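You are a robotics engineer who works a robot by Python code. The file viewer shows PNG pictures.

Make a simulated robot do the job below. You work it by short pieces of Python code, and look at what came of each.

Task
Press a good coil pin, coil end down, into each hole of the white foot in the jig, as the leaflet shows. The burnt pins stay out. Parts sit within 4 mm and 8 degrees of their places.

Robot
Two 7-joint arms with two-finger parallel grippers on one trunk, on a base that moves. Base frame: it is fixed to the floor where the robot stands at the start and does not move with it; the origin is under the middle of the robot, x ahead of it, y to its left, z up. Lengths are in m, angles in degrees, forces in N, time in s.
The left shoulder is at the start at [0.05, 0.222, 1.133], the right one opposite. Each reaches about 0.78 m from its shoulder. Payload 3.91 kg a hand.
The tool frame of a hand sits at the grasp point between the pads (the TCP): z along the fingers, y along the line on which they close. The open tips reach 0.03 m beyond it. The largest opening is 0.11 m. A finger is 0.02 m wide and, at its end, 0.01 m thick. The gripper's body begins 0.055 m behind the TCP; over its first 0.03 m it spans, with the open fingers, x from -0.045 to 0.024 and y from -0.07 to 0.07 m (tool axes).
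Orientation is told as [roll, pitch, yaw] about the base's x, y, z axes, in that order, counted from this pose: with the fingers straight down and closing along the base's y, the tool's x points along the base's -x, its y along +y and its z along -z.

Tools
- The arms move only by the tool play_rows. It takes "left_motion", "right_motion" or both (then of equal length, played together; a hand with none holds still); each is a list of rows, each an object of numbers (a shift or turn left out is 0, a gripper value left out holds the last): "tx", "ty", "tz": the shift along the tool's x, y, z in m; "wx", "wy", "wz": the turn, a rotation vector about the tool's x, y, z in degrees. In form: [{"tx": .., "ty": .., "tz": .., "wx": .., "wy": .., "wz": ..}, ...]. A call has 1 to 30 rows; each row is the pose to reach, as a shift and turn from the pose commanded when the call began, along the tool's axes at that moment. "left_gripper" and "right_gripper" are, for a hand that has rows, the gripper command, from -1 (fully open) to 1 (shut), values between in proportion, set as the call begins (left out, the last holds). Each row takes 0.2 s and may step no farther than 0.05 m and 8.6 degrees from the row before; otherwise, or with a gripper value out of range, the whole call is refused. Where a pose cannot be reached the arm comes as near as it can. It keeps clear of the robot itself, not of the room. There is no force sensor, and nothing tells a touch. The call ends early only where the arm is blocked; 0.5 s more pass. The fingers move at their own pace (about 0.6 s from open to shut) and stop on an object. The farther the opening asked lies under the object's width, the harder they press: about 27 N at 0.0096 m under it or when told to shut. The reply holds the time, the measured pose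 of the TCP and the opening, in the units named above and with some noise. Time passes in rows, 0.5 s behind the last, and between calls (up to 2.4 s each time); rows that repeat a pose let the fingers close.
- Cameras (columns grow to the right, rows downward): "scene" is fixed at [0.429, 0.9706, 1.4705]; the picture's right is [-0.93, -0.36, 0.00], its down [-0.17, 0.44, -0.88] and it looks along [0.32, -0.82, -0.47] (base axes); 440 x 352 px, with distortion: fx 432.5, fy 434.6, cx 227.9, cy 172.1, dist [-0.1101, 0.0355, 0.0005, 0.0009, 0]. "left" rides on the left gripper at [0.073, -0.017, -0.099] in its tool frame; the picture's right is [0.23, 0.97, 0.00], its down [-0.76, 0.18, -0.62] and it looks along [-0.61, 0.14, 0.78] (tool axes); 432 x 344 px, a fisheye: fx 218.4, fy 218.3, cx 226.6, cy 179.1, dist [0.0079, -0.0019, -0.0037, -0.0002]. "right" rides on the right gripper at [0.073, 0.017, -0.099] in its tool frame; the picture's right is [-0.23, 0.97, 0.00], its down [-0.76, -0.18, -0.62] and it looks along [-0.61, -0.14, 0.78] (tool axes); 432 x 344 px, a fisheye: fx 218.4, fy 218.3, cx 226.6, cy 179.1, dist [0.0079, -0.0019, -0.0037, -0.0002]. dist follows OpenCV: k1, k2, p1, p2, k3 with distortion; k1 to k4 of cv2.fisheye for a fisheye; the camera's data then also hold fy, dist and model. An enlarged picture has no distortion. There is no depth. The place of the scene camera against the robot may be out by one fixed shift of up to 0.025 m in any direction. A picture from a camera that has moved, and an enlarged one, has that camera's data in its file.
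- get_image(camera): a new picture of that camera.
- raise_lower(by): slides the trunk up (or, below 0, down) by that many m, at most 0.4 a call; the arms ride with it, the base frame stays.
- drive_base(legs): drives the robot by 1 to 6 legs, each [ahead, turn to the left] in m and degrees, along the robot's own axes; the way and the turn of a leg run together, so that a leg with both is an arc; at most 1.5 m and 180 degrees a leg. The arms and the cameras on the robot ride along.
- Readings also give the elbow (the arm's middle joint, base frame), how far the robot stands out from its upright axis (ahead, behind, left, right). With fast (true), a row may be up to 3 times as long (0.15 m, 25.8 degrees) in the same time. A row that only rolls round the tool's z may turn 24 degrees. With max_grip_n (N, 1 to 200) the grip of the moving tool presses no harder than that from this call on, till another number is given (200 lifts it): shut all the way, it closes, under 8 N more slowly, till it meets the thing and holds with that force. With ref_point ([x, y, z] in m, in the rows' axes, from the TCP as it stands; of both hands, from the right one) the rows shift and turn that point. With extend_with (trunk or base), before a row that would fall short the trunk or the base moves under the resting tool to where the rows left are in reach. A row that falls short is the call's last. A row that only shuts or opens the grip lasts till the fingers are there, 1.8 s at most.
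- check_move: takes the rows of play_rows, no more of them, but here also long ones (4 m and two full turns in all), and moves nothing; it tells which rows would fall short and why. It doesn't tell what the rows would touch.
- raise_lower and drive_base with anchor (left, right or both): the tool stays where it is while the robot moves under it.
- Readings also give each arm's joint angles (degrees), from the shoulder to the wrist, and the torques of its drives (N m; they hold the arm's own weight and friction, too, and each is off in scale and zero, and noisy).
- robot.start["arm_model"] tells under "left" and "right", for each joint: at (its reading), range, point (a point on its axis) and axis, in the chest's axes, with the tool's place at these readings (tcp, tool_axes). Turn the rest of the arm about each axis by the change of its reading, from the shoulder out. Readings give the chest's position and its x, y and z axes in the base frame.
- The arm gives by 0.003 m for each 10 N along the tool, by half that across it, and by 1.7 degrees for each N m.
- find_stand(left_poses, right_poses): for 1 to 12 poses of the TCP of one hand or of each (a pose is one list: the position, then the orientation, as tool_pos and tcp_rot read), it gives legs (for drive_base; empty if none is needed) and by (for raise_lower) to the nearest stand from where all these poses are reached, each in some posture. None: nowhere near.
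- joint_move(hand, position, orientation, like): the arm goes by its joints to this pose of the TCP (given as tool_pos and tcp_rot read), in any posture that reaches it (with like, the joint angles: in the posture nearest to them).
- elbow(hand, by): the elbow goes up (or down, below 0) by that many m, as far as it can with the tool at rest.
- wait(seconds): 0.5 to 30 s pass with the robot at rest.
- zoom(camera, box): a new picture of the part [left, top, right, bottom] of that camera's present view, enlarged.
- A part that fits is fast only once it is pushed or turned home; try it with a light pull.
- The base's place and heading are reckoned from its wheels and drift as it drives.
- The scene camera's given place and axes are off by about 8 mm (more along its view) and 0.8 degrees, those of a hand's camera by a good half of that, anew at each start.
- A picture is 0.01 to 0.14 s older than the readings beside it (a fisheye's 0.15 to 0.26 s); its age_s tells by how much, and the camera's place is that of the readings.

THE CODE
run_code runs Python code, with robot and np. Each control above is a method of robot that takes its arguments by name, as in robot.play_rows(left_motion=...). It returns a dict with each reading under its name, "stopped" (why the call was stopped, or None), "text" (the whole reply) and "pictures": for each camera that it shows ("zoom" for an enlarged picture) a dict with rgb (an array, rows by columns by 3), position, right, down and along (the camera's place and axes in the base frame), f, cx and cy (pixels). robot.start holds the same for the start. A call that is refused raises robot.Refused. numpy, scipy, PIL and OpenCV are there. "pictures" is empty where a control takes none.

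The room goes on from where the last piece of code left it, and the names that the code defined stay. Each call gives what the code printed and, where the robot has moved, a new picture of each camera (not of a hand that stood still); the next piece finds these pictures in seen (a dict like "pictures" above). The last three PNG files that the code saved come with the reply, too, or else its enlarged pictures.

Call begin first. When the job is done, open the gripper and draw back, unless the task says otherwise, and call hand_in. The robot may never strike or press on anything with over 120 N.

Request:
begin()

```text
The code runs in /workdir/runs/start0.
time_s: 0.0
left_tool_pos: [0.3799, 0.1358, 1.1062]
left_tcp_rot: [0.0, 0.0, 0.0]
left_finger_gap: 0.1099
left_joint angles: [122.0, 39.0, -96.9, 107.5, -62.4, 95.4, -111.7]
left_joint torques: [10.29, -0.88, 5.29, -1.24, -0.03, -0.15, 0.24]
left_elbow: [0.2581, 0.3965, 1.2598]
right_tool_pos: [0.3029, -0.1551, 1.1166]
right_tcp_rot: [0.0, 0.0, 0.0]
right_finger_gap: 0.1097
right_joint angles: [-15.7, 145.5, 43.5, 123.3, -37.3, 73.4, -125.0]
right_joint torques: [6.31, 1.4, 3.31, -4.54, 0.09, 0.07, -0.04]
right_elbow: [0.1314, -0.3799, 1.3747]
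trunk travel left (down, up): [-0.375, 0.107]
robot x, y, heading: [-0.004, -0.0029, 0.3]
stands out: [0.425, 0.293, 0.455, 0.451]
chest position: [-0.0003, 0.0003, 1.1329]
chest axes: [[1.0, 0.0, 0.0], [0.0, 1.0, 0.0], [0.0, 0.0, 1.0]]
at 0 s; pictures: scene, right, left
```

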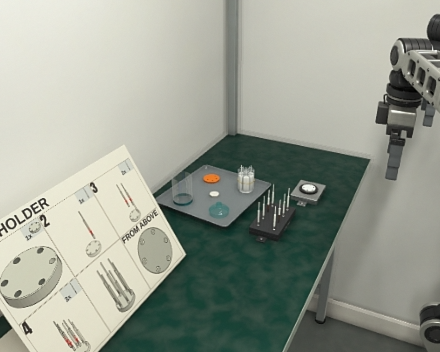

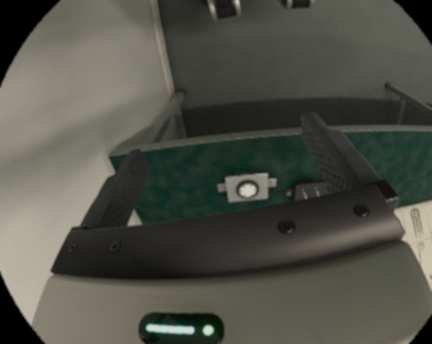

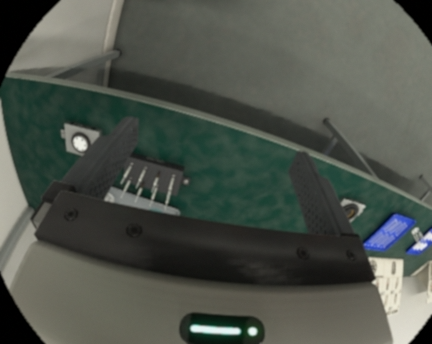

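```python
from PIL import Image
import cv2
print(robot.start.keys())
print(robot.start['arm_model'])
def save(p,name,scale=1):
    im=Image.fromarray(np.asarray(p['rgb']).astype(np.uint8))
    if scale!=1: im=im.resize((int(im.width*scale),int(im.height*scale)),Image.LANCZOS)
    im.save(name)
r=robot.zoom(camera='scene',box=[0,140,200,352]); 
for k,v in r['pictures']['zoom'].items():
    print(k, v if k!='rgb' else v.shape)
save(r['pictures']['zoom'],'a.png',2)
r=robot.zoom(camera='scene',box=[230,165,340,250]); save(r['pictures']['zoom'],'b.png',2)
r=robot.zoom(camera='scene',box=[150,150,280,240]); save(r['pictures']['zoom'],'c.png',2)
```

```text
dict_keys(['stopped', 'text', 'time_s', 'left_tool_pos', 'left_tcp_rot', 'left_finger_gap', 'left_joint angles', 'left_joint torques', 'left_elbow', 'right_tool_pos', 'right_tcp_rot', 'right_finger_gap', 'right_joint angles', 'right_joint torques', 'right_elbow', 'trunk travel left (down, up)', 'robot x, y, heading', 'stands out', 'chest position', 'chest axes', 'pictures', 'arm_model'])
{'left': {'at': [121.99, 39.0, -96.92, 107.47, -62.38, 95.43, -111.71], 'range': [[-66.0, 170.0], [-23.0, 147.0], [-147.0, 147.0], [2.0, 144.0], [-164.0, 164.0], [-115.0, 115.0], [-172.0, 172.0]], 'point': [[0.05, 0.1578, 0.0], [0.05, 0.2222, 0.0], [0.1088, 0.2784, 0.0368], [0.258, 0.3941, 0.1271], [0.3081, 0.3162, 0.1451], [0.3803, 0.1351, 0.1636], [0.3802, 0.1351, 0.1086]], 'axis': [[0.0, -1.0, 0.0], [-0.5298, 0.0, 0.8481], [-0.6592, -0.6293, -0.4118], [0.4617, 0.0936, -0.8821], [-0.3683, 0.9249, -0.0947], [0.929, 0.37, -0.0001], [0.0001, 0.0001, 1.0]], 'slides': [False, False, False, False, False, False, False], 'tcp': [0.3802, 0.1351, -0.0264], 'tool_axes': [[-1.0, 0.0, 0.0001], [0.0, 1.0, -0.0001], [-0.0001, -0.0001, -1.0]]}, 'right':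 {'at': [-15.67, 145.46, 43.54, 123.27, -37.32, 73.45, -125.03], 'range': [[-66.0, 170.0], [-23.0, 147.0], [-147.0, 147.0], [2.0, 144.0], [-164.0, 164.0], [-115.0, 115.0], [-172.0, 172.0]], 'point': [[0.05, -0.1578, 0.0], [0.05, -0.2222, 0.0], [0.0699, -0.2729, 0.0708], [0.1323, -0.3796, 0.2396], [0.1955, -0.3105, 0.2287], [0.3031, -0.1566, 0.173], [0.3031, -0.1566, 0.118]], 'axis': [[0.0, -1.0, 0.0], [-0.9628, 0.0, 0.2701], [0.2225, -0.5669, 0.7931], [-0.5523, 0.5971, 0.5818], [0.5496, 0.7855, -0.2844], [-0.8192, 0.5735, 0.0006], [-0.0003, 0.0007, -1.0]], 'slides': [False, False, False, False, False, False, False], 'tcp': [0.3031, -0.1565, -0.017], 'tool_axes': [[-1.0, -0.0007, 0.0003], [-0.0007, 1.0, 0.0007], [-0.0003, 0.0007, -1.0]]}}
position [0.429  0.9706 1.4705]
right [-0.9325 -0.3612  0.    ]
down [-0.1695  0.4378 -0.883 ]
along [ 0.3189 -0.8234 -0.4694]
f 687.7
cx 383.0
cy 52.3
age_s 0.115
rgb (351, 440, 3)
at 0 s; pictures: a.png, b.png, c.png
```

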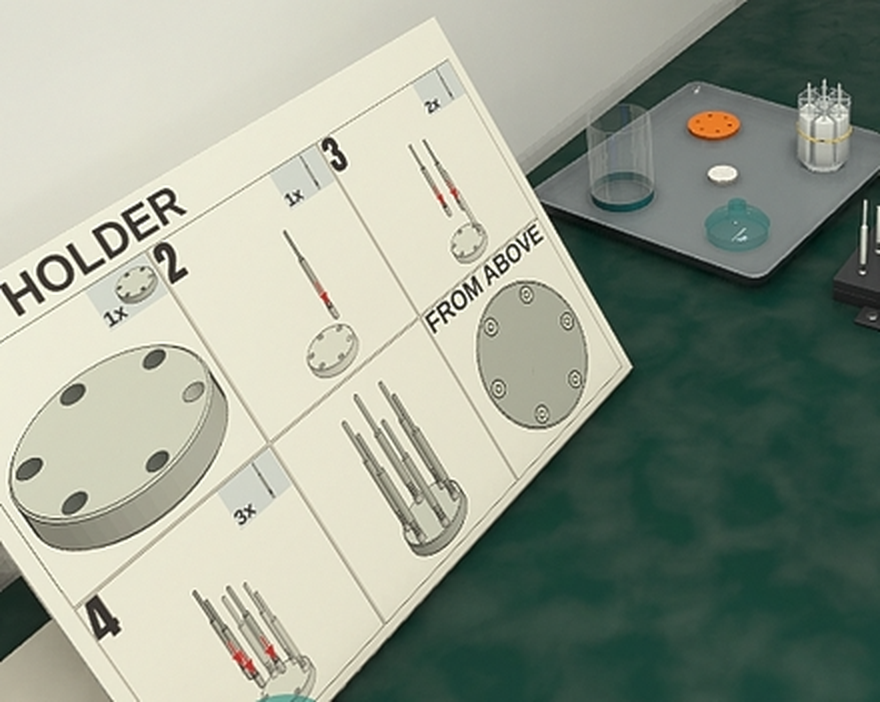

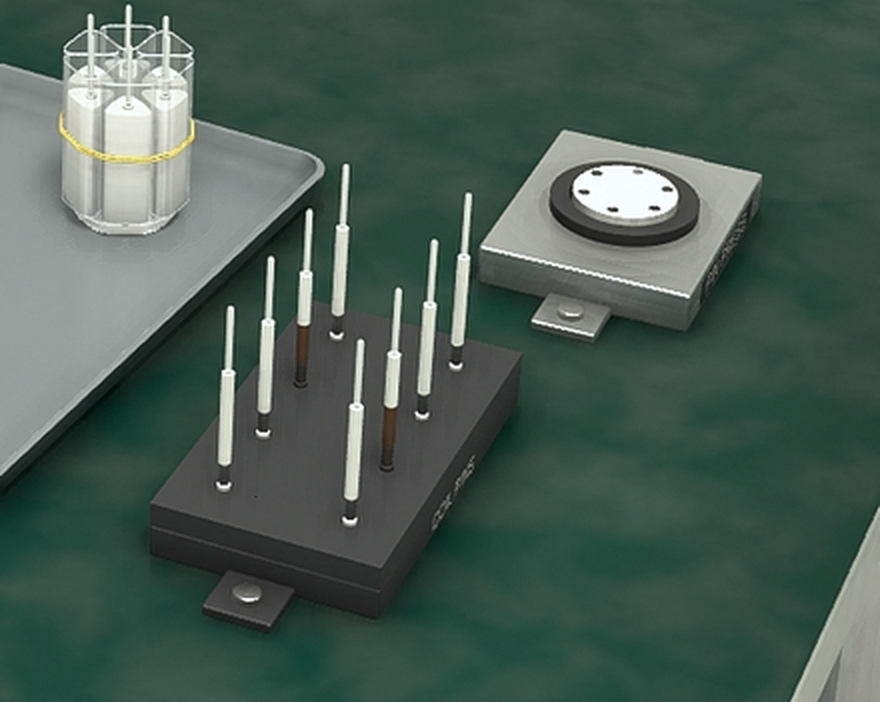

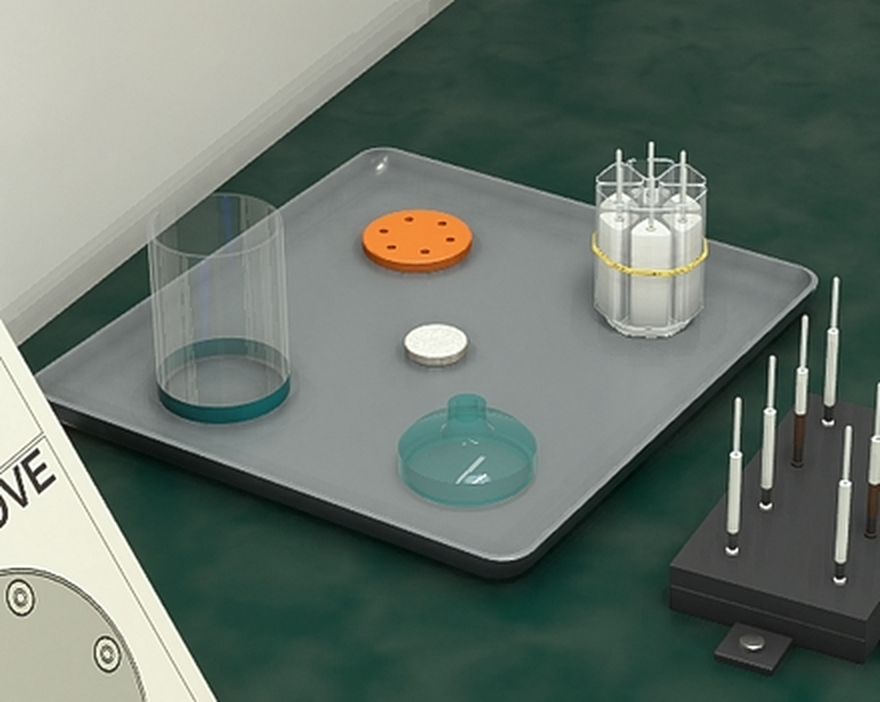

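```python
r=robot.zoom(camera='scene',box=[55,155,145,265]); save(r['pictures']['zoom'],'a.png',2)
r=robot.zoom(camera='scene',box=[0,270,110,352]); save(r['pictures']['zoom'],'b.png',2)
r=robot.zoom(camera='scene',box=[90,220,190,320]); save(r['pictures']['zoom'],'c.png',2)
```

```text
at 0 s; pictures: a.png, b.png, c.png
```

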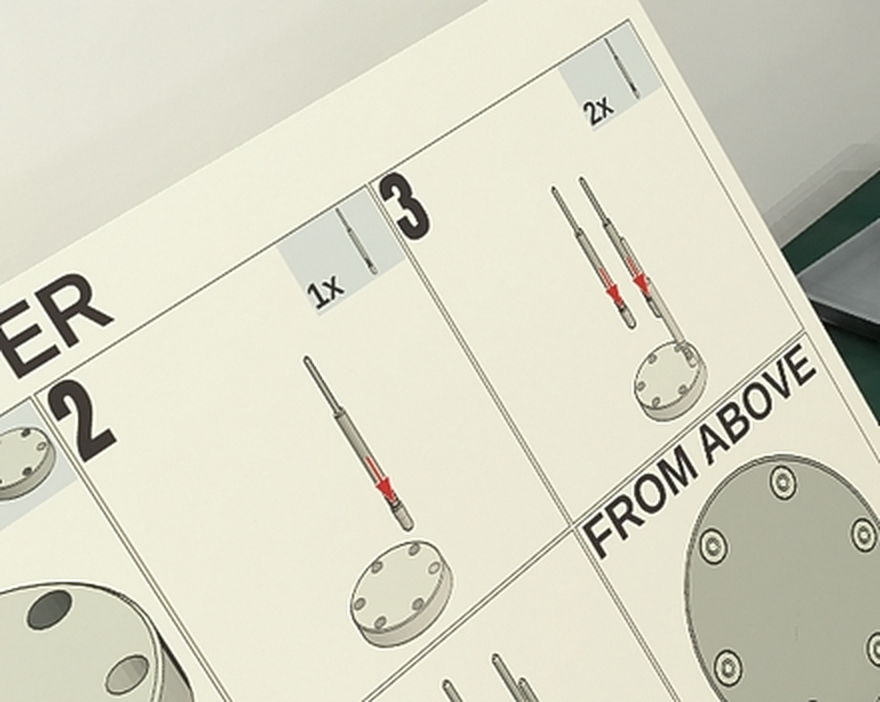

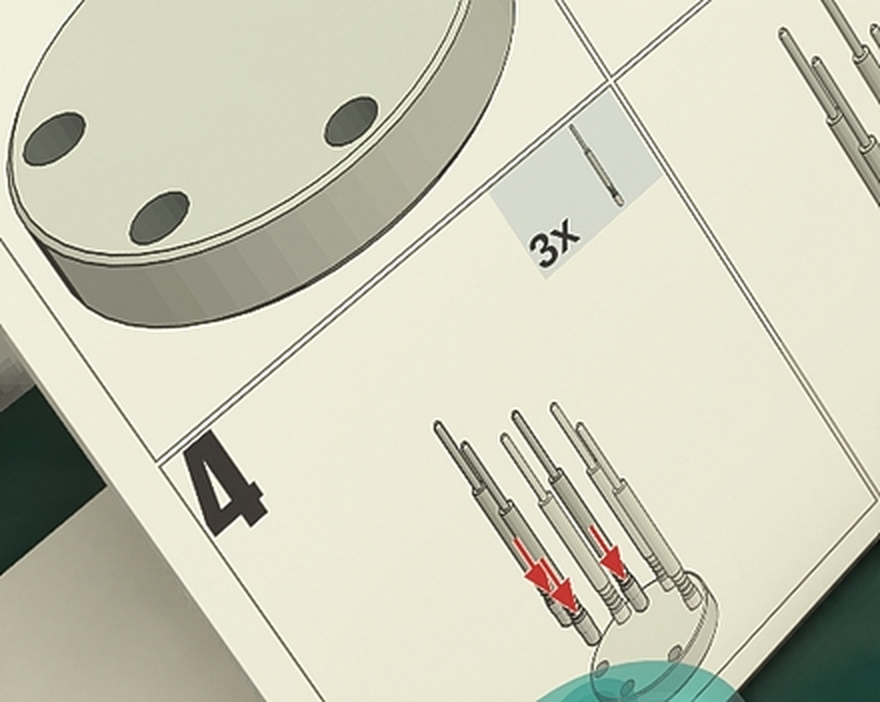

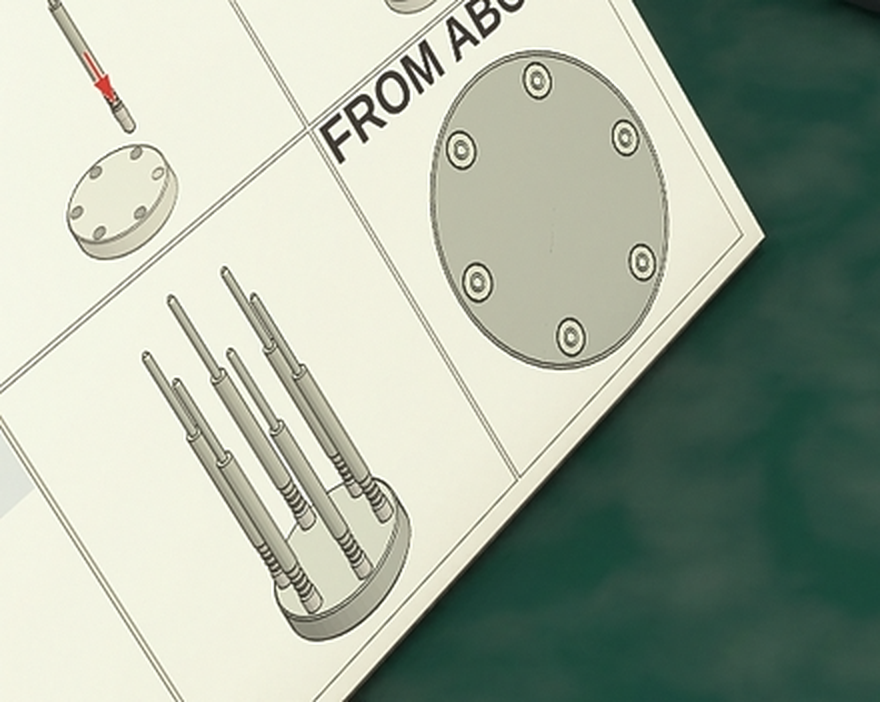

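```python
for c in ['scene','left','right']:
    p=robot.start['pictures'][c]
    print(c,{k:v for k,v in p.items() if k!='rgb'})
r=robot.zoom(camera='right',box=[210,150,350,230]); zr=r['pictures']['zoom']; save(zr,'a.png',2)
print({k:v for k,v in zr.items() if k!='rgb'}, zr['rgb'].shape)
r=robot.zoom(camera='left',box=[50,110,200,230]); zl=r['pictures']['zoom']; save(zl,'b.png',2)
print({k:v for k,v in zl.items() if k!='rgb'}, zl['rgb'].shape)
r=robot.zoom(camera='scene',box=[270,165,343,223]); zs=r['pictures']['zoom']; save(zs,'c.png',2)
print({k:v for k,v in zs.items() if k!='rgb'}, zs['rgb'].shape)
```

```text
scene {'position': array([0.429 , 0.9706, 1.4705]), 'right': array([-0.9325, -0.3612,  0.    ]), 'down': array([-0.1695,  0.4378, -0.883 ]), 'along': array([ 0.3189, -0.8234, -0.4694]), 'f': 432.5, 'cx': 227.9, 'cy': 172.1, 'fy': 434.6, 'dist': array([-0.1101,  0.0355,  0.0005,  0.0009,  0.    ]), 'model': 'radial', 'age_s': 0.115}
left {'position': array([0.3079, 0.1175, 1.2068]), 'right': array([-0.2274,  0.9738, -0.0011]), 'down': array([0.7609, 0.1785, 0.6238]), 'along': array([ 0.6077,  0.1411, -0.7816]), 'f': 218.4, 'cx': 226.6, 'cy': 179.1, 'fy': 218.3, 'dist': array([ 0.0079, -0.0019, -0.0037, -0.0002]), 'model': 'fisheye', 'age_s': 0.226}
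right {'position': array([ 0.2299, -0.1387,  1.2151]), 'right': array([2.270e-01, 9.739e-01, 9.000e-04]), 'down': array([ 0.762 , -0.1781,  0.6226]), 'along': array([ 0.6065, -0.1406, -0.7825]), 'f': 218.4, 'cx': 226.6, 'cy': 179.1, 'fy': 218.3, 'dist': array([ 0.0079, -0.0019, -0.0037, -0.0002]), 'model': 'fisheye', 'age_s': 0.168}
{'position': array([ 0.2299, -0.1387,  1.2151]), 'right': array([2.270e-01, 9.739e-01, 9.000e-04]), 'down': array([ 0.762 , -0.1781,  0.6226]), 'along': array([ 0.6065, -0.1406, -0.7825]), 'f': 597.4, 'cx': 46.1, 'cy': 181.1, 'age_s': 0.168} (432, 432, 3)
{'position': array([0.3079, 0.1175, 1.2068]), 'right': array([-0.2274,  0.9738, -0.0011]), 'down': array([0.7609, 0.1785, 0.6238]), 'along': array([ 0.6077,  0.1411, -0.7816]), 'f': 444.7, 'cx': 486.3, 'cy': 242.4, 'age_s': 0.226} (432, 432, 3)
{'position': array([0.429 , 0.9706, 1.4705]), 'right': array([-0.9325, -0.3612,  0.    ]), 'down': array([-0.1695,  0.4378, -0.883 ]), 'along': array([ 0.3189, -0.8234, -0.4694]), 'f': 2576.8, 'cx': -251.3, 'cy': 44.5, 'age_s': 0.115} (351, 440, 3)
at 0 s; pictures: a.png, b.png, c.png
```

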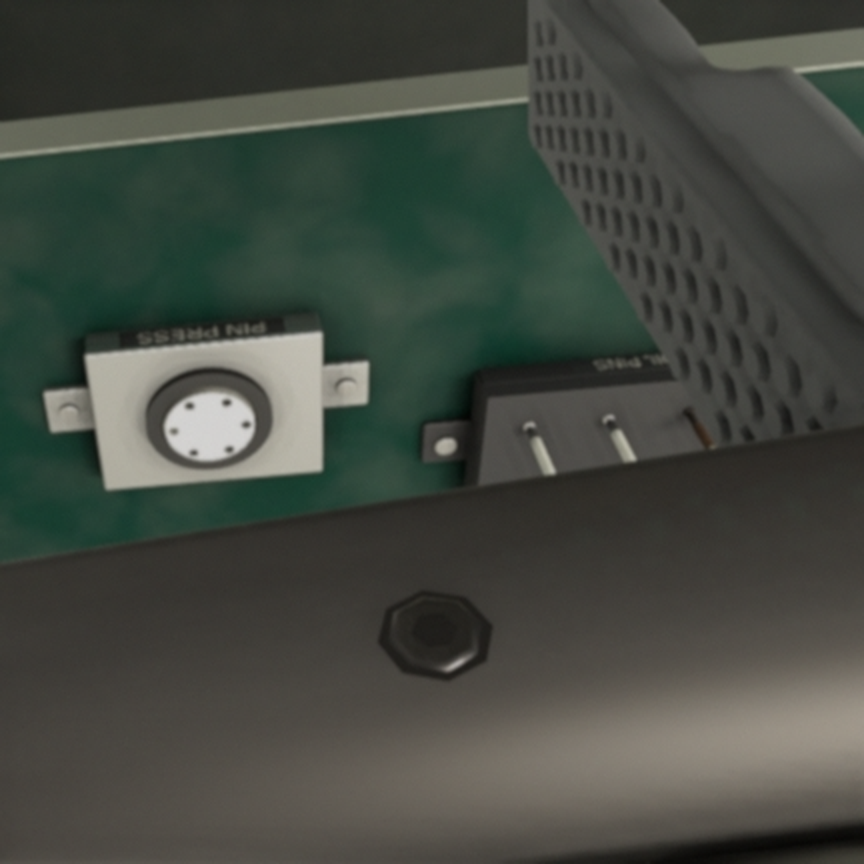

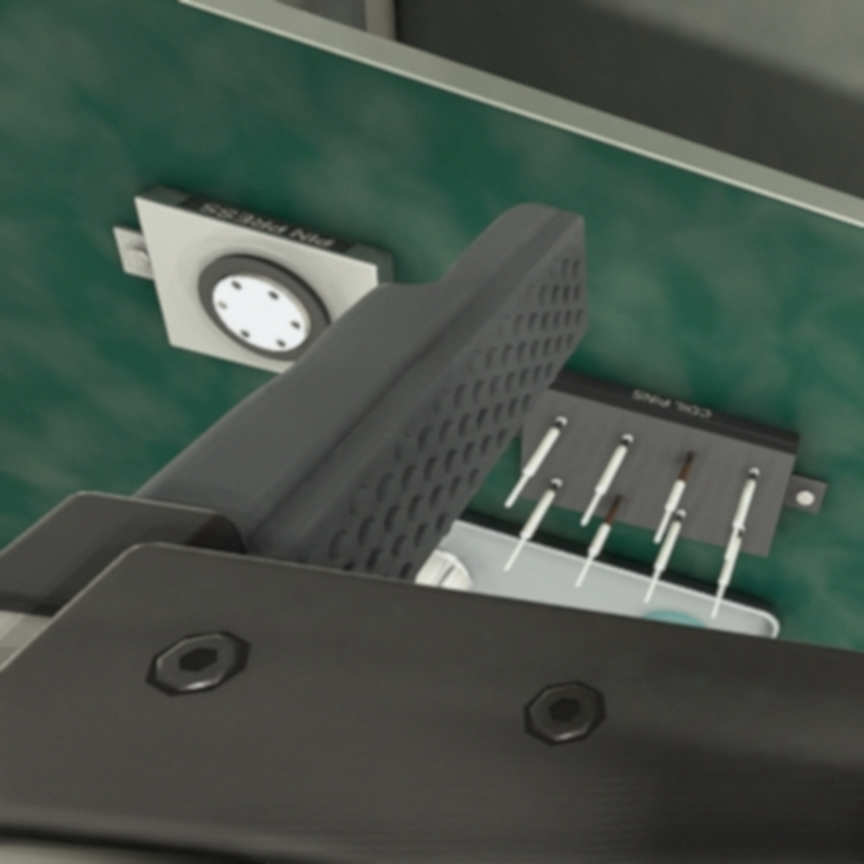

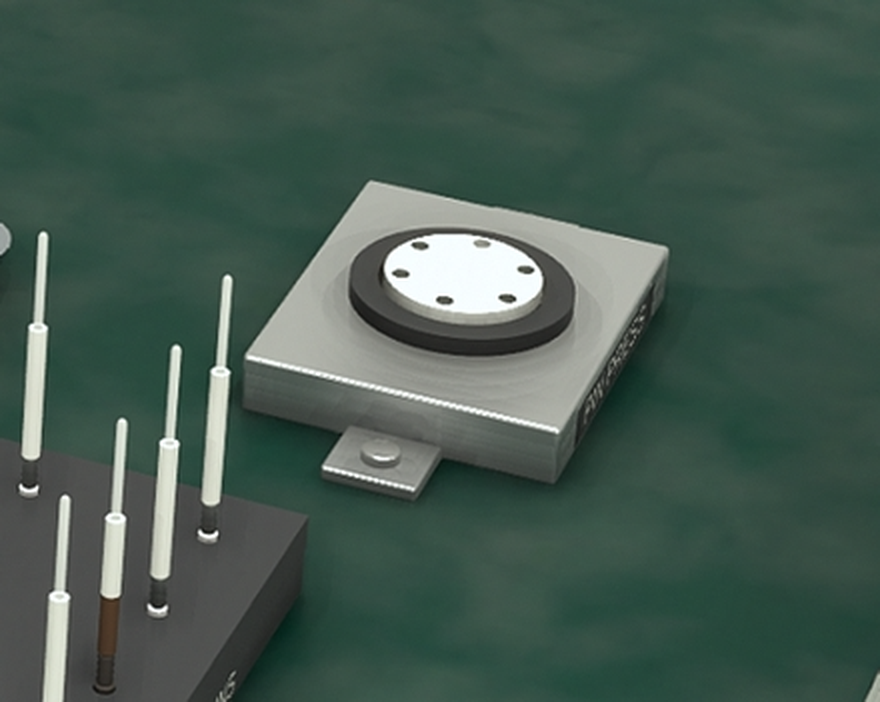

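```python
from scipy.spatial.transform import Rotation as Rot
np.set_printoptions(precision=4,suppress=True,linewidth=150)
def ray(p,u,v,s=1):
    if s!=1: u=(u+0.5)/s-0.5; v=(v+0.5)/s-0.5
    x=(u-p['cx'])/p['f']; y=(v-p['cy'])/p.get('fy',p['f'])
    if p.get('model')=='fisheye':
        pt=cv2.fisheye.undistortPoints(np.array([[[x,y]]],float),np.eye(3),np.array(p['dist'],float)); x,y=pt[0,0]
    elif p.get('model')=='radial':
        pt=cv2.undistortPoints(np.array([[[x,y]]],float),np.eye(3),np.array(p['dist'],float)); x,y=pt[0,0]
    d=np.array(p['along'])+x*np.array(p['right'])+y*np.array(p['down'])
    return np.array(p['position'],float), d/np.linalg.norm(d)
def tri(rays):
    A=np.zeros((3,3));b=np.zeros(3)
    for o,d in rays:
        M=np.eye(3)-np.outer(d,d);A+=M;b+=M@o
    X=np.linalg.solve(A,b)
    return X,[float(np.linalg.norm((np.eye(3)-np.outer(d,d))@(X-o))) for o,d in rays]
def onz(r,z):
    o,d=r; return o+d*(z-o[2])/d[2]
print(tri([ray(zr,209,427,2),ray(zl,259,314,2),ray(zs,463,271,2)]))
print(tri([ray(zr,209,427,2),ray(zl,259,314,2)]))
# pin 1 base
print(tri([ray(zr,530,428,2),ray(zl,561,422,2),ray(zs,208,535,2)]))
print(tri([ray(zr,609,421,2),ray(zl,627,439,2),ray(zs,157,610,2)]))
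# pin 1 top
print(tri([ray(zl,507,504,2),ray(zs,227,276,2)]))
print(tri([ray(zl,584,524,2),ray(zs,176,346,2)]))
print(tri([ray(zl,507,569,2),ray(zs,43,233,2)]))
print(tri([ray(zl,714,616,2),ray(zs,43,233,2)]))
```

```text
(array([ 0.5993, -0.1754,  0.81  ]), [0.008372675103852341, 0.008941454465067045, 0.011952195182720846])
(array([ 0.5794, -0.1677,  0.8255]), [0.0008401898731532722, 0.0008401898731533192])
(array([ 0.6312, -0.0329,  0.8104]), [0.007556738796390015, 0.007862593010040601, 0.009957778817869196])
(array([0.6346, 0.0019, 0.8105]), [0.007438906344618568, 0.007738960247271041, 0.00968097621695048])
(array([ 0.6398, -0.0458,  0.8717]), [0.005884358740579382, 0.005884358740579351])
(array([ 0.6423, -0.0081,  0.8738]), [0.005584715839708755, 0.005584715839708585])
(array([ 0.6852, -0.0494,  0.8723]), [0.005342889620527461, 0.005342889620527566])
(array([0.6501, 0.0637, 0.9279]), [0.01677534455684737, 0.01677534455684717])
at 0 s; pictures: none, as the robot has not moved
```

```python
print('edge',onz(ray(zr,430,110,2),0.80),onz(ray(zl,600,130,2),0.80))
print(tri([ray(zr,530,428,2),ray(zl,561,422,2)]))
print(tri([ray(zr,609,421,2),ray(zl,627,439,2)]))
for uv in [(561,422),(627,439),(689,455),(755,473),(556,484),(618,500),(681,515),(742,531)]:
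    print(onz(ray(zl,*uv,2),0.825))
print(robot.find_stand(right_poses=[[0.58,-0.168,0.91,0,0,0],[0.58,-0.168,0.91,0,0,60],[0.58,-0.168,0.91,0,0,-60],[0.66,0.09,0.91,0,0,0],[0.66,0.09,0.98,0,0,0],[0.66,0.09,0.91,0,0,90]])['text'])
r=robot.zoom(camera='right',box=[160,0,360,160]); save(r['pictures']['zoom'],'a.png',2)
r=robot.zoom(camera='scene',box=[280,150,440,352]); save(r['pictures']['zoom'],'b.png',2)
r=robot.zoom(camera='left',box=[290,160,432,320]); save(r['pictures']['zoom'],'c.png',2)
```

```text
edge [ 0.4613 -0.0606  0.8   ] [ 0.4655 -0.0162  0.8   ]
(array([ 0.6116, -0.0314,  0.8255]), [0.0005935039148200154, 0.0005935039148200353])
(array([0.6148, 0.002 , 0.8258]), [0.0004946601319115795, 0.0004946601319115966])
[ 0.6127 -0.0318  0.825 ]
[0.616  0.0015 0.825 ]
[0.6192 0.0337 0.825 ]
[0.6235 0.0691 0.825 ]
[ 0.6561 -0.0367  0.825 ]
[ 0.6601 -0.0037  0.825 ]
[0.6633 0.0308 0.825 ]
[0.6676 0.0651 0.825 ]
legs: [[0.0, 18.4], [0.2372, 0.0], [0.0, -18.4]]
by: 0.0
at 0 s; pictures: scene, a.png, b.png, c.png
```

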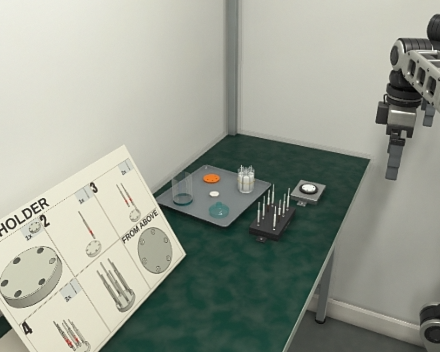

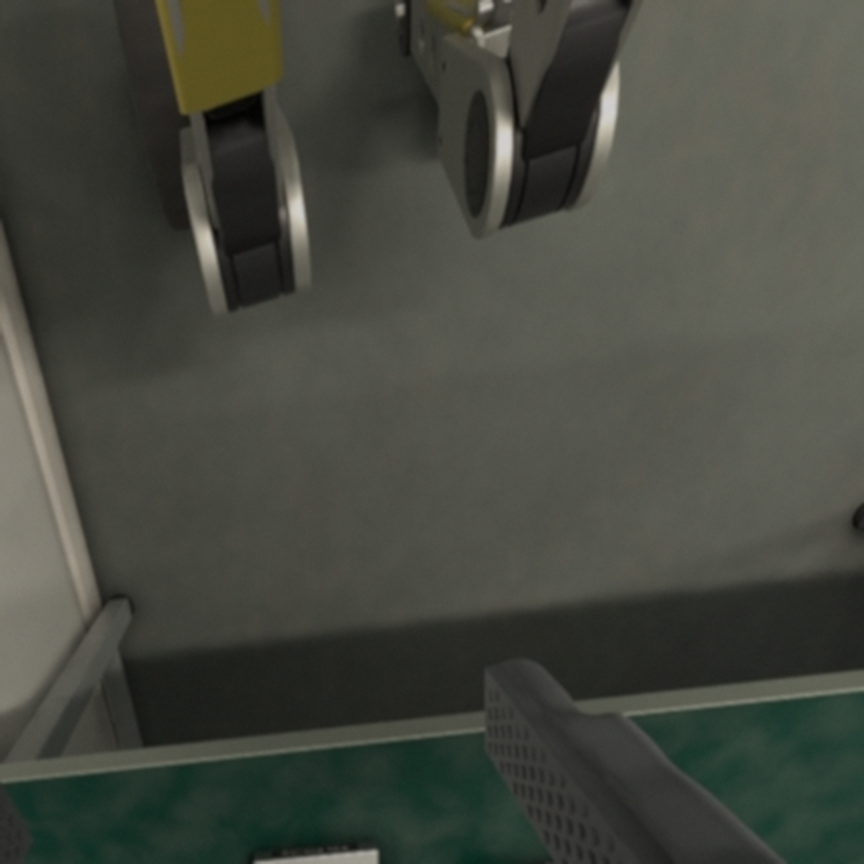

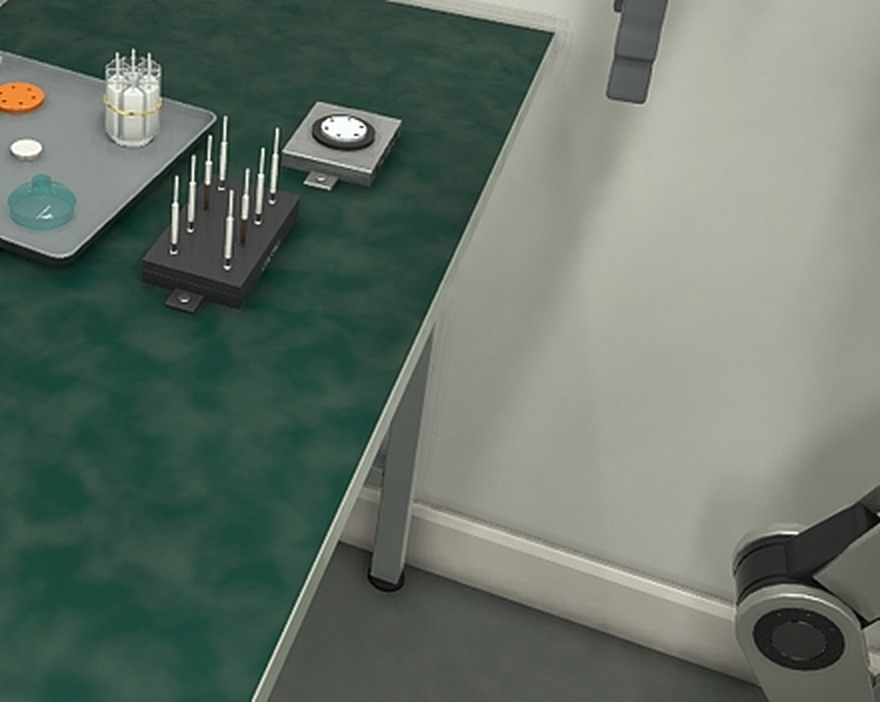

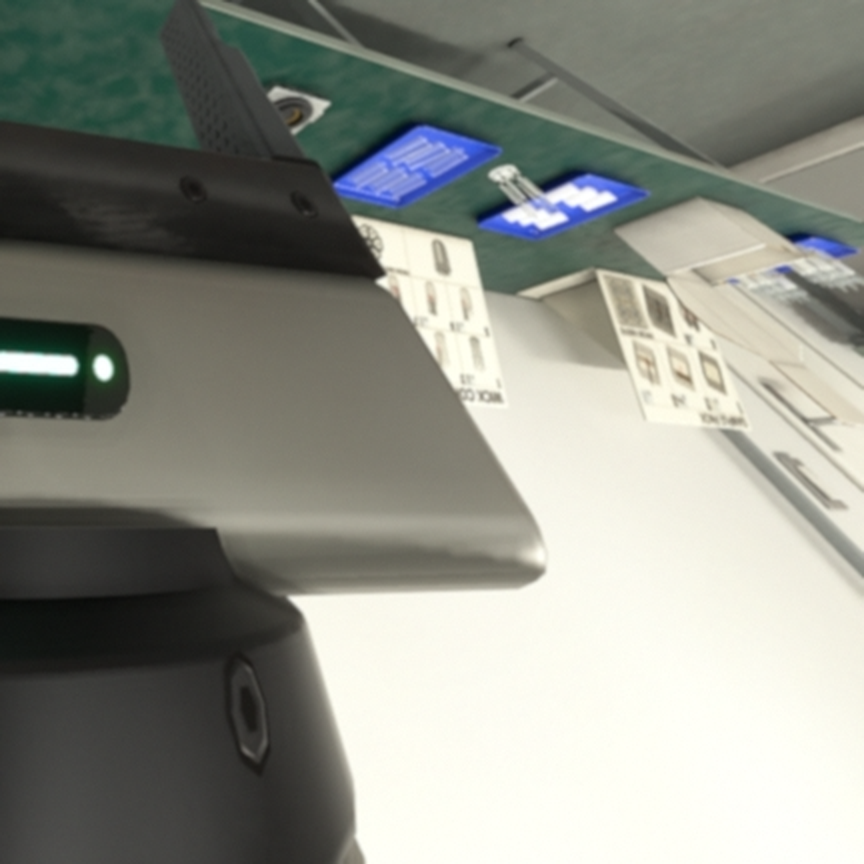

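```python
sc=robot.start['pictures']['scene']; rc=robot.start['pictures']['right']; lc=robot.start['pictures']['left']
print('table corner',onz(ray(sc,370,159),0.79), 'back', onz(ray(sc,228,135),0.79))
print('wall base',onz(ray(sc,400,338),0.0),onz(ray(sc,340,322),0.0),onz(ray(rc,165,60),0.0),onz(ray(rc,172,90),0.0))
print('knee',tri([ray(sc,432,335),ray(rc,303,4)]),tri([ray(sc,432,335),ray(rc,225,12)]))
print('table z', tri([ray(sc,370,159),ray(rc,110,156)]))
print('leaflet',onz(ray(sc,186,254),0.79),onz(ray(sc,100,350),0.79))
```

```text
table corner [ 0.451 -0.501  0.79 ] back [ 1.0045 -0.5165  0.79  ]
wall base [ 0.1943 -0.4679  0.    ] [ 0.4536 -0.4717  0.    ] [ 0.2895 -0.4952  0.    ] [ 0.4695 -0.5125  0.    ]
knee (array([0.1952, 0.0779, 0.5964]), [0.014940118479396362, 0.014940118479396343]) (array([ 0.1581, -0.1267,  0.396 ]), [0.002079064777101957, 0.0020790647771020006])
table z (array([ 0.4396, -0.5031,  0.7794]), [0.014388812244592831, 0.014388812244592913])
leaflet [0.8327 0.2166 0.79  ] [0.859  0.5422 0.79  ]
at 0 s; pictures: none, as the robot has not moved
```

```python
def show(r):
    for k in ['stopped','time_s','left_tool_pos','left_tcp_rot','left_finger_gap','left_joint angles','left_elbow','right_tool_pos','right_tcp_rot','right_finger_gap','right_joint angles','right_joint torques','right_elbow','robot x, y, heading','stands out','chest position']:
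        if k in r: print(k,r[k])
r=robot.drive_base(legs=[[0,28],[0.225,0],[0,-28]])
print(r['text'])
```

```text
time_s: 4.8
left_tool_pos: [0.5786, 0.2409, 1.1071]
left_tcp_rot: [0.0, 0.0, -0.2]
left_finger_gap: 0.1099
left_joint angles: [121.9, 39.0, -96.8, 107.5, -62.4, 95.5, -111.6]
left_joint torques: [10.47, -0.62, 5.1, -1.23, 0.04, -0.19, 0.24]
left_elbow: [0.4559, 0.5026, 1.2614]
right_tool_pos: [0.5008, -0.0512, 1.1165]
right_tcp_rot: [0.1, 0.0, -0.1]
right_finger_gap: 0.1097
right_joint angles: [-15.6, 145.4, 43.6, 123.3, -37.3, 73.5, -125.0]
right_joint torques: [5.97, 1.82, 3.31, -4.62, 0.08, 0.09, -0.03]
right_elbow: [0.3272, -0.2746, 1.3717]
trunk travel left (down, up): [-0.375, 0.107]
robot x, y, heading: [0.2005, 0.1058, -0.5]
stands out: [0.425, 0.293, 0.455, 0.451]
chest position: [0.1973, 0.1078, 1.1335]
chest axes: [[1.0, -0.0028, 0.0], [0.0028, 1.0, 0.0001], [0.0, -0.0001, 1.0]]
at 5 s; pictures: scene, right, left
```

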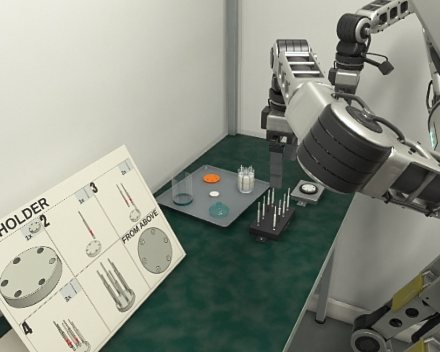

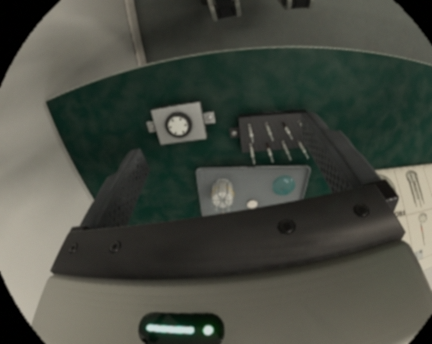

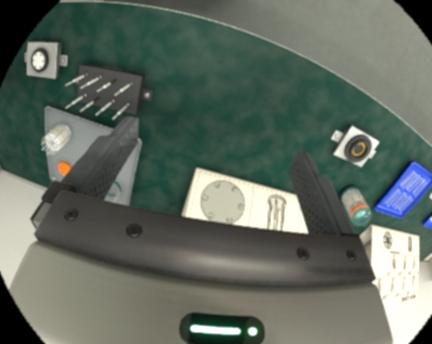

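```python
R0=np.diag([-1.,1.,-1.])
def RR(rpy): return Rot.from_euler('xyz',rpy,degrees=True).as_matrix()@R0
def rpy(R): return Rot.from_matrix(R@R0.T).as_euler('xyz',degrees=True)
L=[]
for i in range(8):
    r=robot.wait(seconds=0.5); L.append(r)
    print(r['right_tool_pos'],r['right_tcp_rot'],r['left_tool_pos'],r['left_tcp_rot'],r['chest position'],r['right_joint torques'])
for i in range(4):
    r=robot.get_image(camera='right'); p=r['pictures']['right']; print(p['position'],p['along'],p['right'],list(r.keys())[:6])
r=robot.zoom(camera='right',box=[140,88,215,163]); z1=r['pictures']['zoom']; save(z1,'a.png',2); print(r['text'], z1['position'])
r=robot.zoom(camera='right',box=[230,95,320,185]); z2=r['pictures']['zoom']; save(z2,'b.png',2)
r=robot.zoom(camera='left',box=[20,20,160,140]); z3=r['pictures']['zoom']; save(z3,'c.png',2)
```

```text
[0.5007, -0.0513, 1.1164] [0.0, 0.0, -0.1] [0.5786, 0.2408, 1.1071] [0.0, 0.0, -0.2] [0.1973, 0.1079, 1.1335] [6.32, 1.47, 3.33, -4.47, 0.08, 0.05, -0.03]
[0.5007, -0.0513, 1.1164] [0.0, 0.0, -0.1] [0.5787, 0.2408, 1.1071] [0.0, 0.0, -0.2] [0.1973, 0.1079, 1.1335] [6.42, 1.24, 3.35, -4.53, 0.09, 0.05, -0.03]
[0.5007, -0.0513, 1.1165] [0.0, 0.0, -0.1] [0.5787, 0.2408, 1.1071] [0.0, 0.0, -0.2] [0.1973, 0.1079, 1.1335] [6.35, 1.29, 3.35, -4.53, 0.08, 0.06, -0.04]
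[0.5007, -0.0513, 1.1165] [0.0, 0.0, -0.1] [0.5787, 0.2408, 1.1071] [0.0, 0.0, -0.2] [0.1973, 0.1079, 1.1335] [6.29, 1.37, 3.36, -4.53, 0.09, 0.07, -0.04]
[0.5007, -0.0513, 1.1165] [0.0, 0.0, -0.1] [0.5787, 0.2408, 1.1071] [0.0, 0.0, -0.2] [0.1973, 0.1079, 1.1335] [6.39, 1.48, 3.31, -4.53, 0.09, 0.07, -0.04]
[0.5007, -0.0513, 1.1165] [0.0, 0.0, -0.1] [0.5787, 0.2408, 1.1071] [0.0, 0.0, -0.2] [0.1973, 0.1079, 1.1335] [6.37, 1.47, 3.35, -4.54, 0.08, 0.06, -0.03]
[0.5007, -0.0513, 1.1165] [0.0, 0.0, -0.1] [0.5787, 0.2408, 1.1071] [0.0, 0.0, -0.2] [0.1973, 0.1079, 1.1335] [6.31, 1.44, 3.35, -4.56, 0.08, 0.05, -0.04]
[0.5007, -0.0513, 1.1164] [0.0, 0.0, -0.1] [0.5787, 0.2408, 1.1071] [0.0, 0.0, -0.2] [0.1973, 0.1079, 1.1335] [6.3, 1.43, 3.29, -4.53, 0.09, 0.07, -0.04]
[ 0.4266 -0.0347  1.2139] [ 0.6066 -0.1429 -0.782 ] [0.2299 0.9732 0.0005] ['stopped', 'text', 'taken', 'pictures']
[ 0.4266 -0.0347  1.2139] [ 0.6066 -0.1429 -0.782 ] [0.2299 0.9732 0.0005] ['stopped', 'text', 'taken', 'pictures']
[ 0.4266 -0.0347  1.2139] [ 0.6066 -0.1429 -0.782 ] [0.2299 0.9732 0.0005] ['stopped', 'text', 'taken', 'pictures']
[ 0.4266 -0.0347  1.2139] [ 0.6066 -0.1429 -0.782 ] [0.2299 0.9732 0.0005] ['stopped', 'text', 'taken', 'pictures']
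5.00 times; it has an f, cx and cy of its own [ 0.4266 -0.0347  1.2139]
at 9 s; pictures: scene, a.png, b.png, c.png
```

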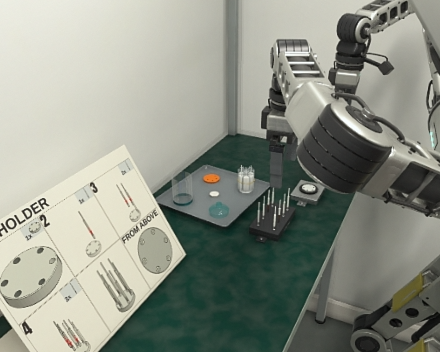

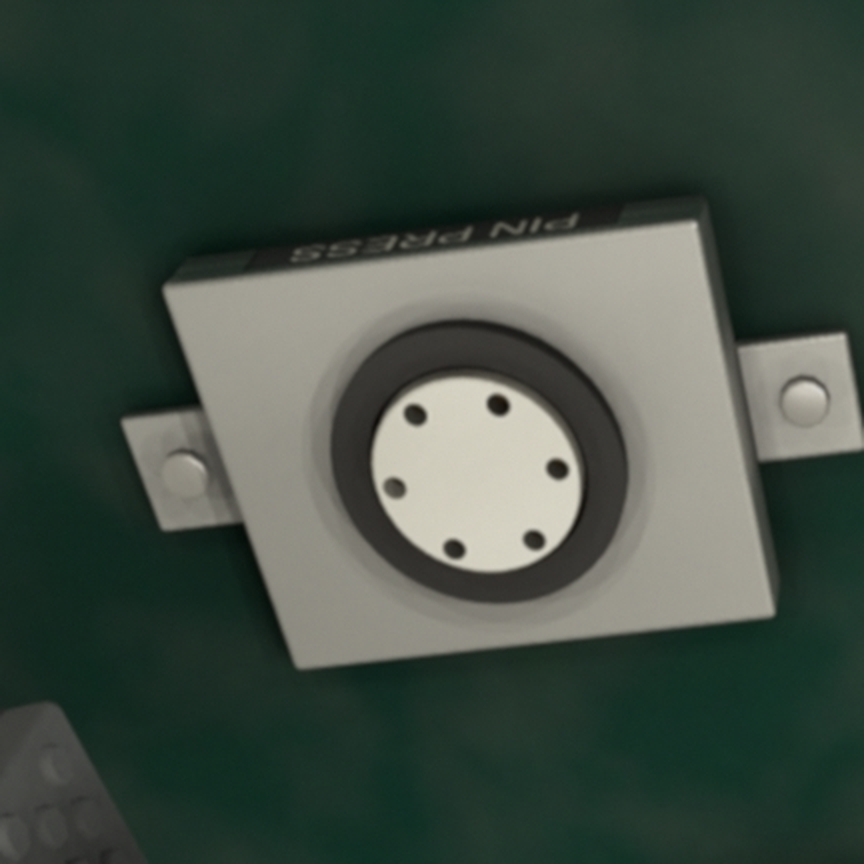

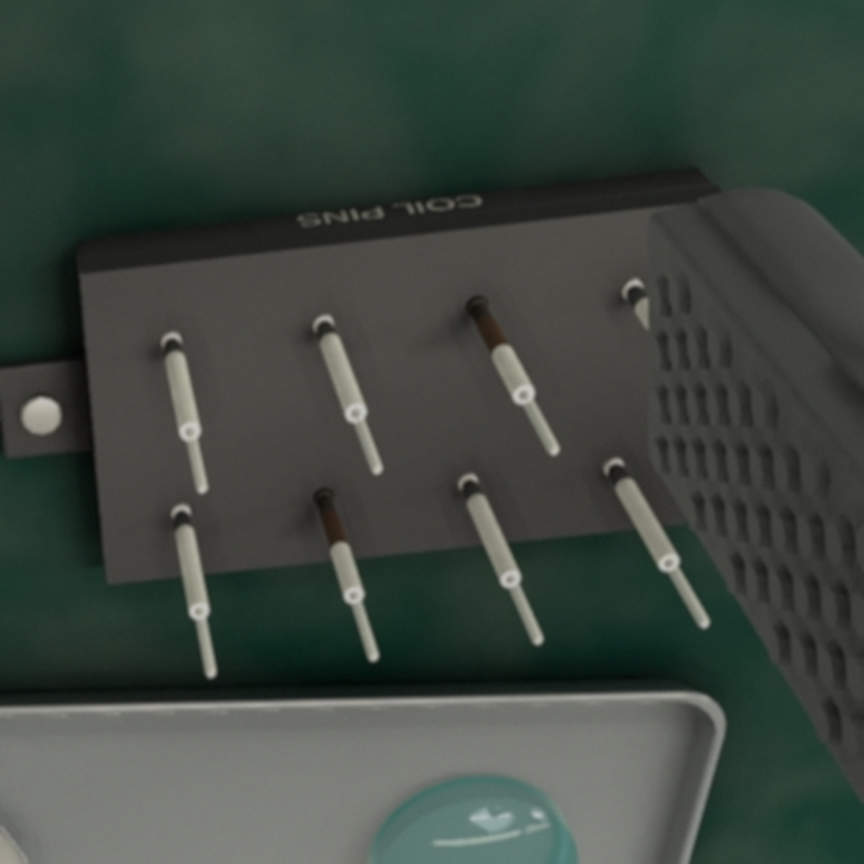

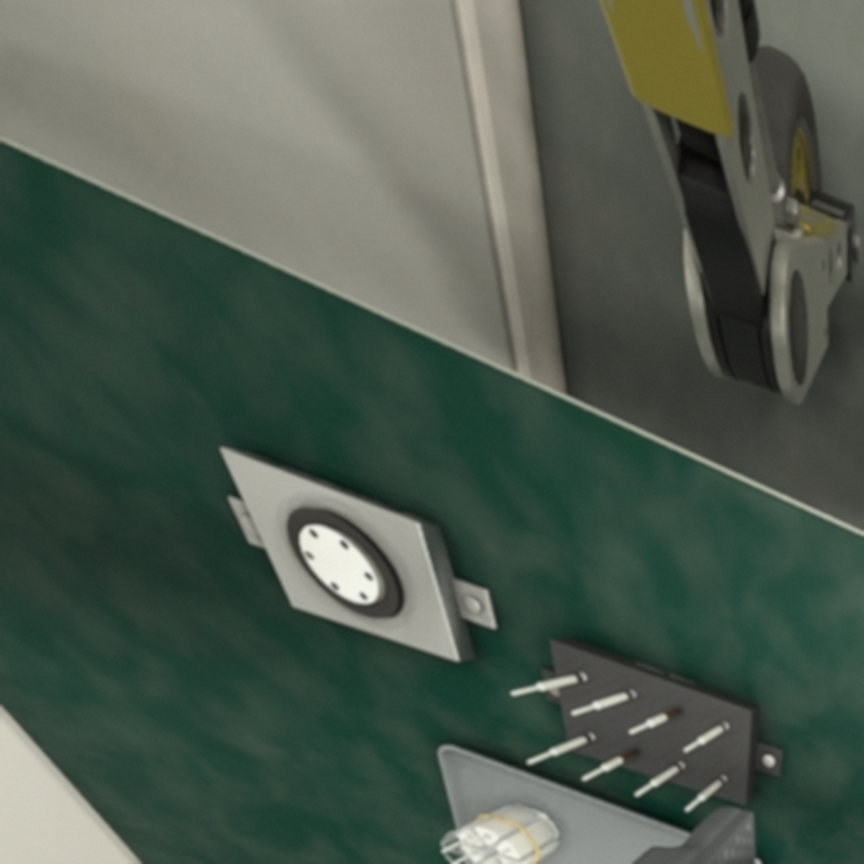

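```python
last=robot.wait(seconds=0.5)
CMD={h:[np.array(last[h+'_tool_pos'],float),RR(last[h+'_tcp_rot'])] for h in ['left','right']}
def meas(h,r=None):
    r=r or last
    return np.array(r[h+'_tool_pos'],float),RR(r[h+'_tcp_rot'])
def mkrows(h,ways,step=0.03,astep=6.0,minn=1):
    p0,Rc=CMD[h]; rows=[]; pa,Ra=p0,Rc
    for p,R in ways:
        p=np.array(p,float)
        rv=Rot.from_matrix(Ra.T@R).as_rotvec()
        n=max(minn,int(np.ceil(np.linalg.norm(p-pa)/step-1e-9)),int(np.ceil(np.degrees(np.linalg.norm(rv))/astep-1e-9)))
        for i in range(1,n+1):
            rows.append((pa+(p-pa)*i/n, Ra@Rot.from_rotvec(rv*i/n).as_matrix()))
        pa,Ra=p,R
    return rows
def rel(h,rows):
    p0,Rc=CMD[h]; out=[]
    for p,R in rows:
        t=Rc.T@(p-p0); w=np.degrees(Rot.from_matrix(Rc.T@R).as_rotvec())
        out.append(dict(tx=float(t[0]),ty=float(t[1]),tz=float(t[2]),wx=float(w[0]),wy=float(w[1]),wz=float(w[2])))
    return out
def go(h,p=None,R=None,grip=None,step=0.03,astep=6.0,hold=1,ways=None,verbose=True,**kw):
    global last
    if ways is None:
        p=CMD[h][0] if p is None else np.array(p,float)
        R=CMD[h][1] if R is None else (RR(R) if np.ndim(R)==1 else R)
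        ways=[(p,R)]
    rows=mkrows(h,ways,step,astep); rows+= [rows[-1]]*hold
    while rows:
        ch,rows=rows[:30],rows[30:]
        a={h+'_motion':rel(h,ch)}; a.update(kw)
        if grip is not None: a[h+'_gripper']=float(grip)
        last=robot.play_rows(**a)
        if last['stopped']:
            print('STOPPED',last['stopped'],last['text']); CMD[h]=list(meas(h)); return False
        CMD[h]=[ch[-1][0].copy(),ch[-1][1].copy()]
    pm,Rm=meas(h)
    if verbose: print(h,'pos',pm,'err mm',(pm-CMD[h][0])*1000,'rot',last[h+'_tcp_rot'],'gap',last[h+'_finger_gap'],'elbow',last[h+'_elbow'],'t',last['time_s'])
    return True
def chk(h,p,R):
    R=RR(R) if np.ndim(R)==1 else R
    rows=mkrows(h,[(p,R)],0.05,8.5)
    if len(rows)>30: rows=mkrows(h,[(p,R)],0.15,25)
    return robot.check_move(**{h+'_motion':rel(h,rows)})['text']
def gap2g(g): return 1-2*g/0.11
print(chk('right',[0.58,-0.168,0.96],[0,0,0]))
go('right',[0.58,-0.168,0.96],[0,0,0],grip=gap2g(0.012))
print(last['text'])
```

```text
every row is in reach
right pos [ 0.5807 -0.1687  0.9599] err mm [ 0.7 -0.7 -0.1] rot [0.2, 0.2, -0.2] gap 0.0121 elbow [0.3833, -0.3449, 1.2637] t 11.5
time_s: 11.5
left_tool_pos: [0.5786, 0.241, 1.1071]
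left_tcp_rot: [0.0, 0.0, -0.2]
left_finger_gap: 0.1099
left_joint angles: [121.8, 39.0, -96.9, 107.6, -62.5, 95.3, -111.6]
left_joint torques: [9.9, -0.81, 5.36, -1.11, 0.03, -0.16, 0.17]
left_elbow: [0.4559, 0.5026, 1.2614]
right_tool_pos: [0.5807, -0.1687, 0.9599]
right_tcp_rot: [0.2, 0.2, -0.2]
right_finger_gap: 0.0121
right_joint angles: [-41.5, 127.2, 32.8, 117.6, -70.9, 65.3, -133.7]
right_joint torques: [9.42, 4.16, 5.02, -1.62, 0.0, 0.06, 0.0]
right_elbow: [0.3833, -0.3449, 1.2637]
right joints allow a turn about the tool's z of: [310.0, -40.0]
trunk travel left (down, up): [-0.375, 0.107]
robot x, y, heading: [0.2005, 0.1058, -0.5]
stands out: [0.432, 0.293, 0.455, 0.527]
chest position: [0.1971, 0.107, 1.1337]
chest axes: [[1.0, -0.0032, 0.0001], [0.0032, 1.0, -0.0002], [-0.0001, 0.0002, 1.0]]
at 11 s; pictures: scene, right
```

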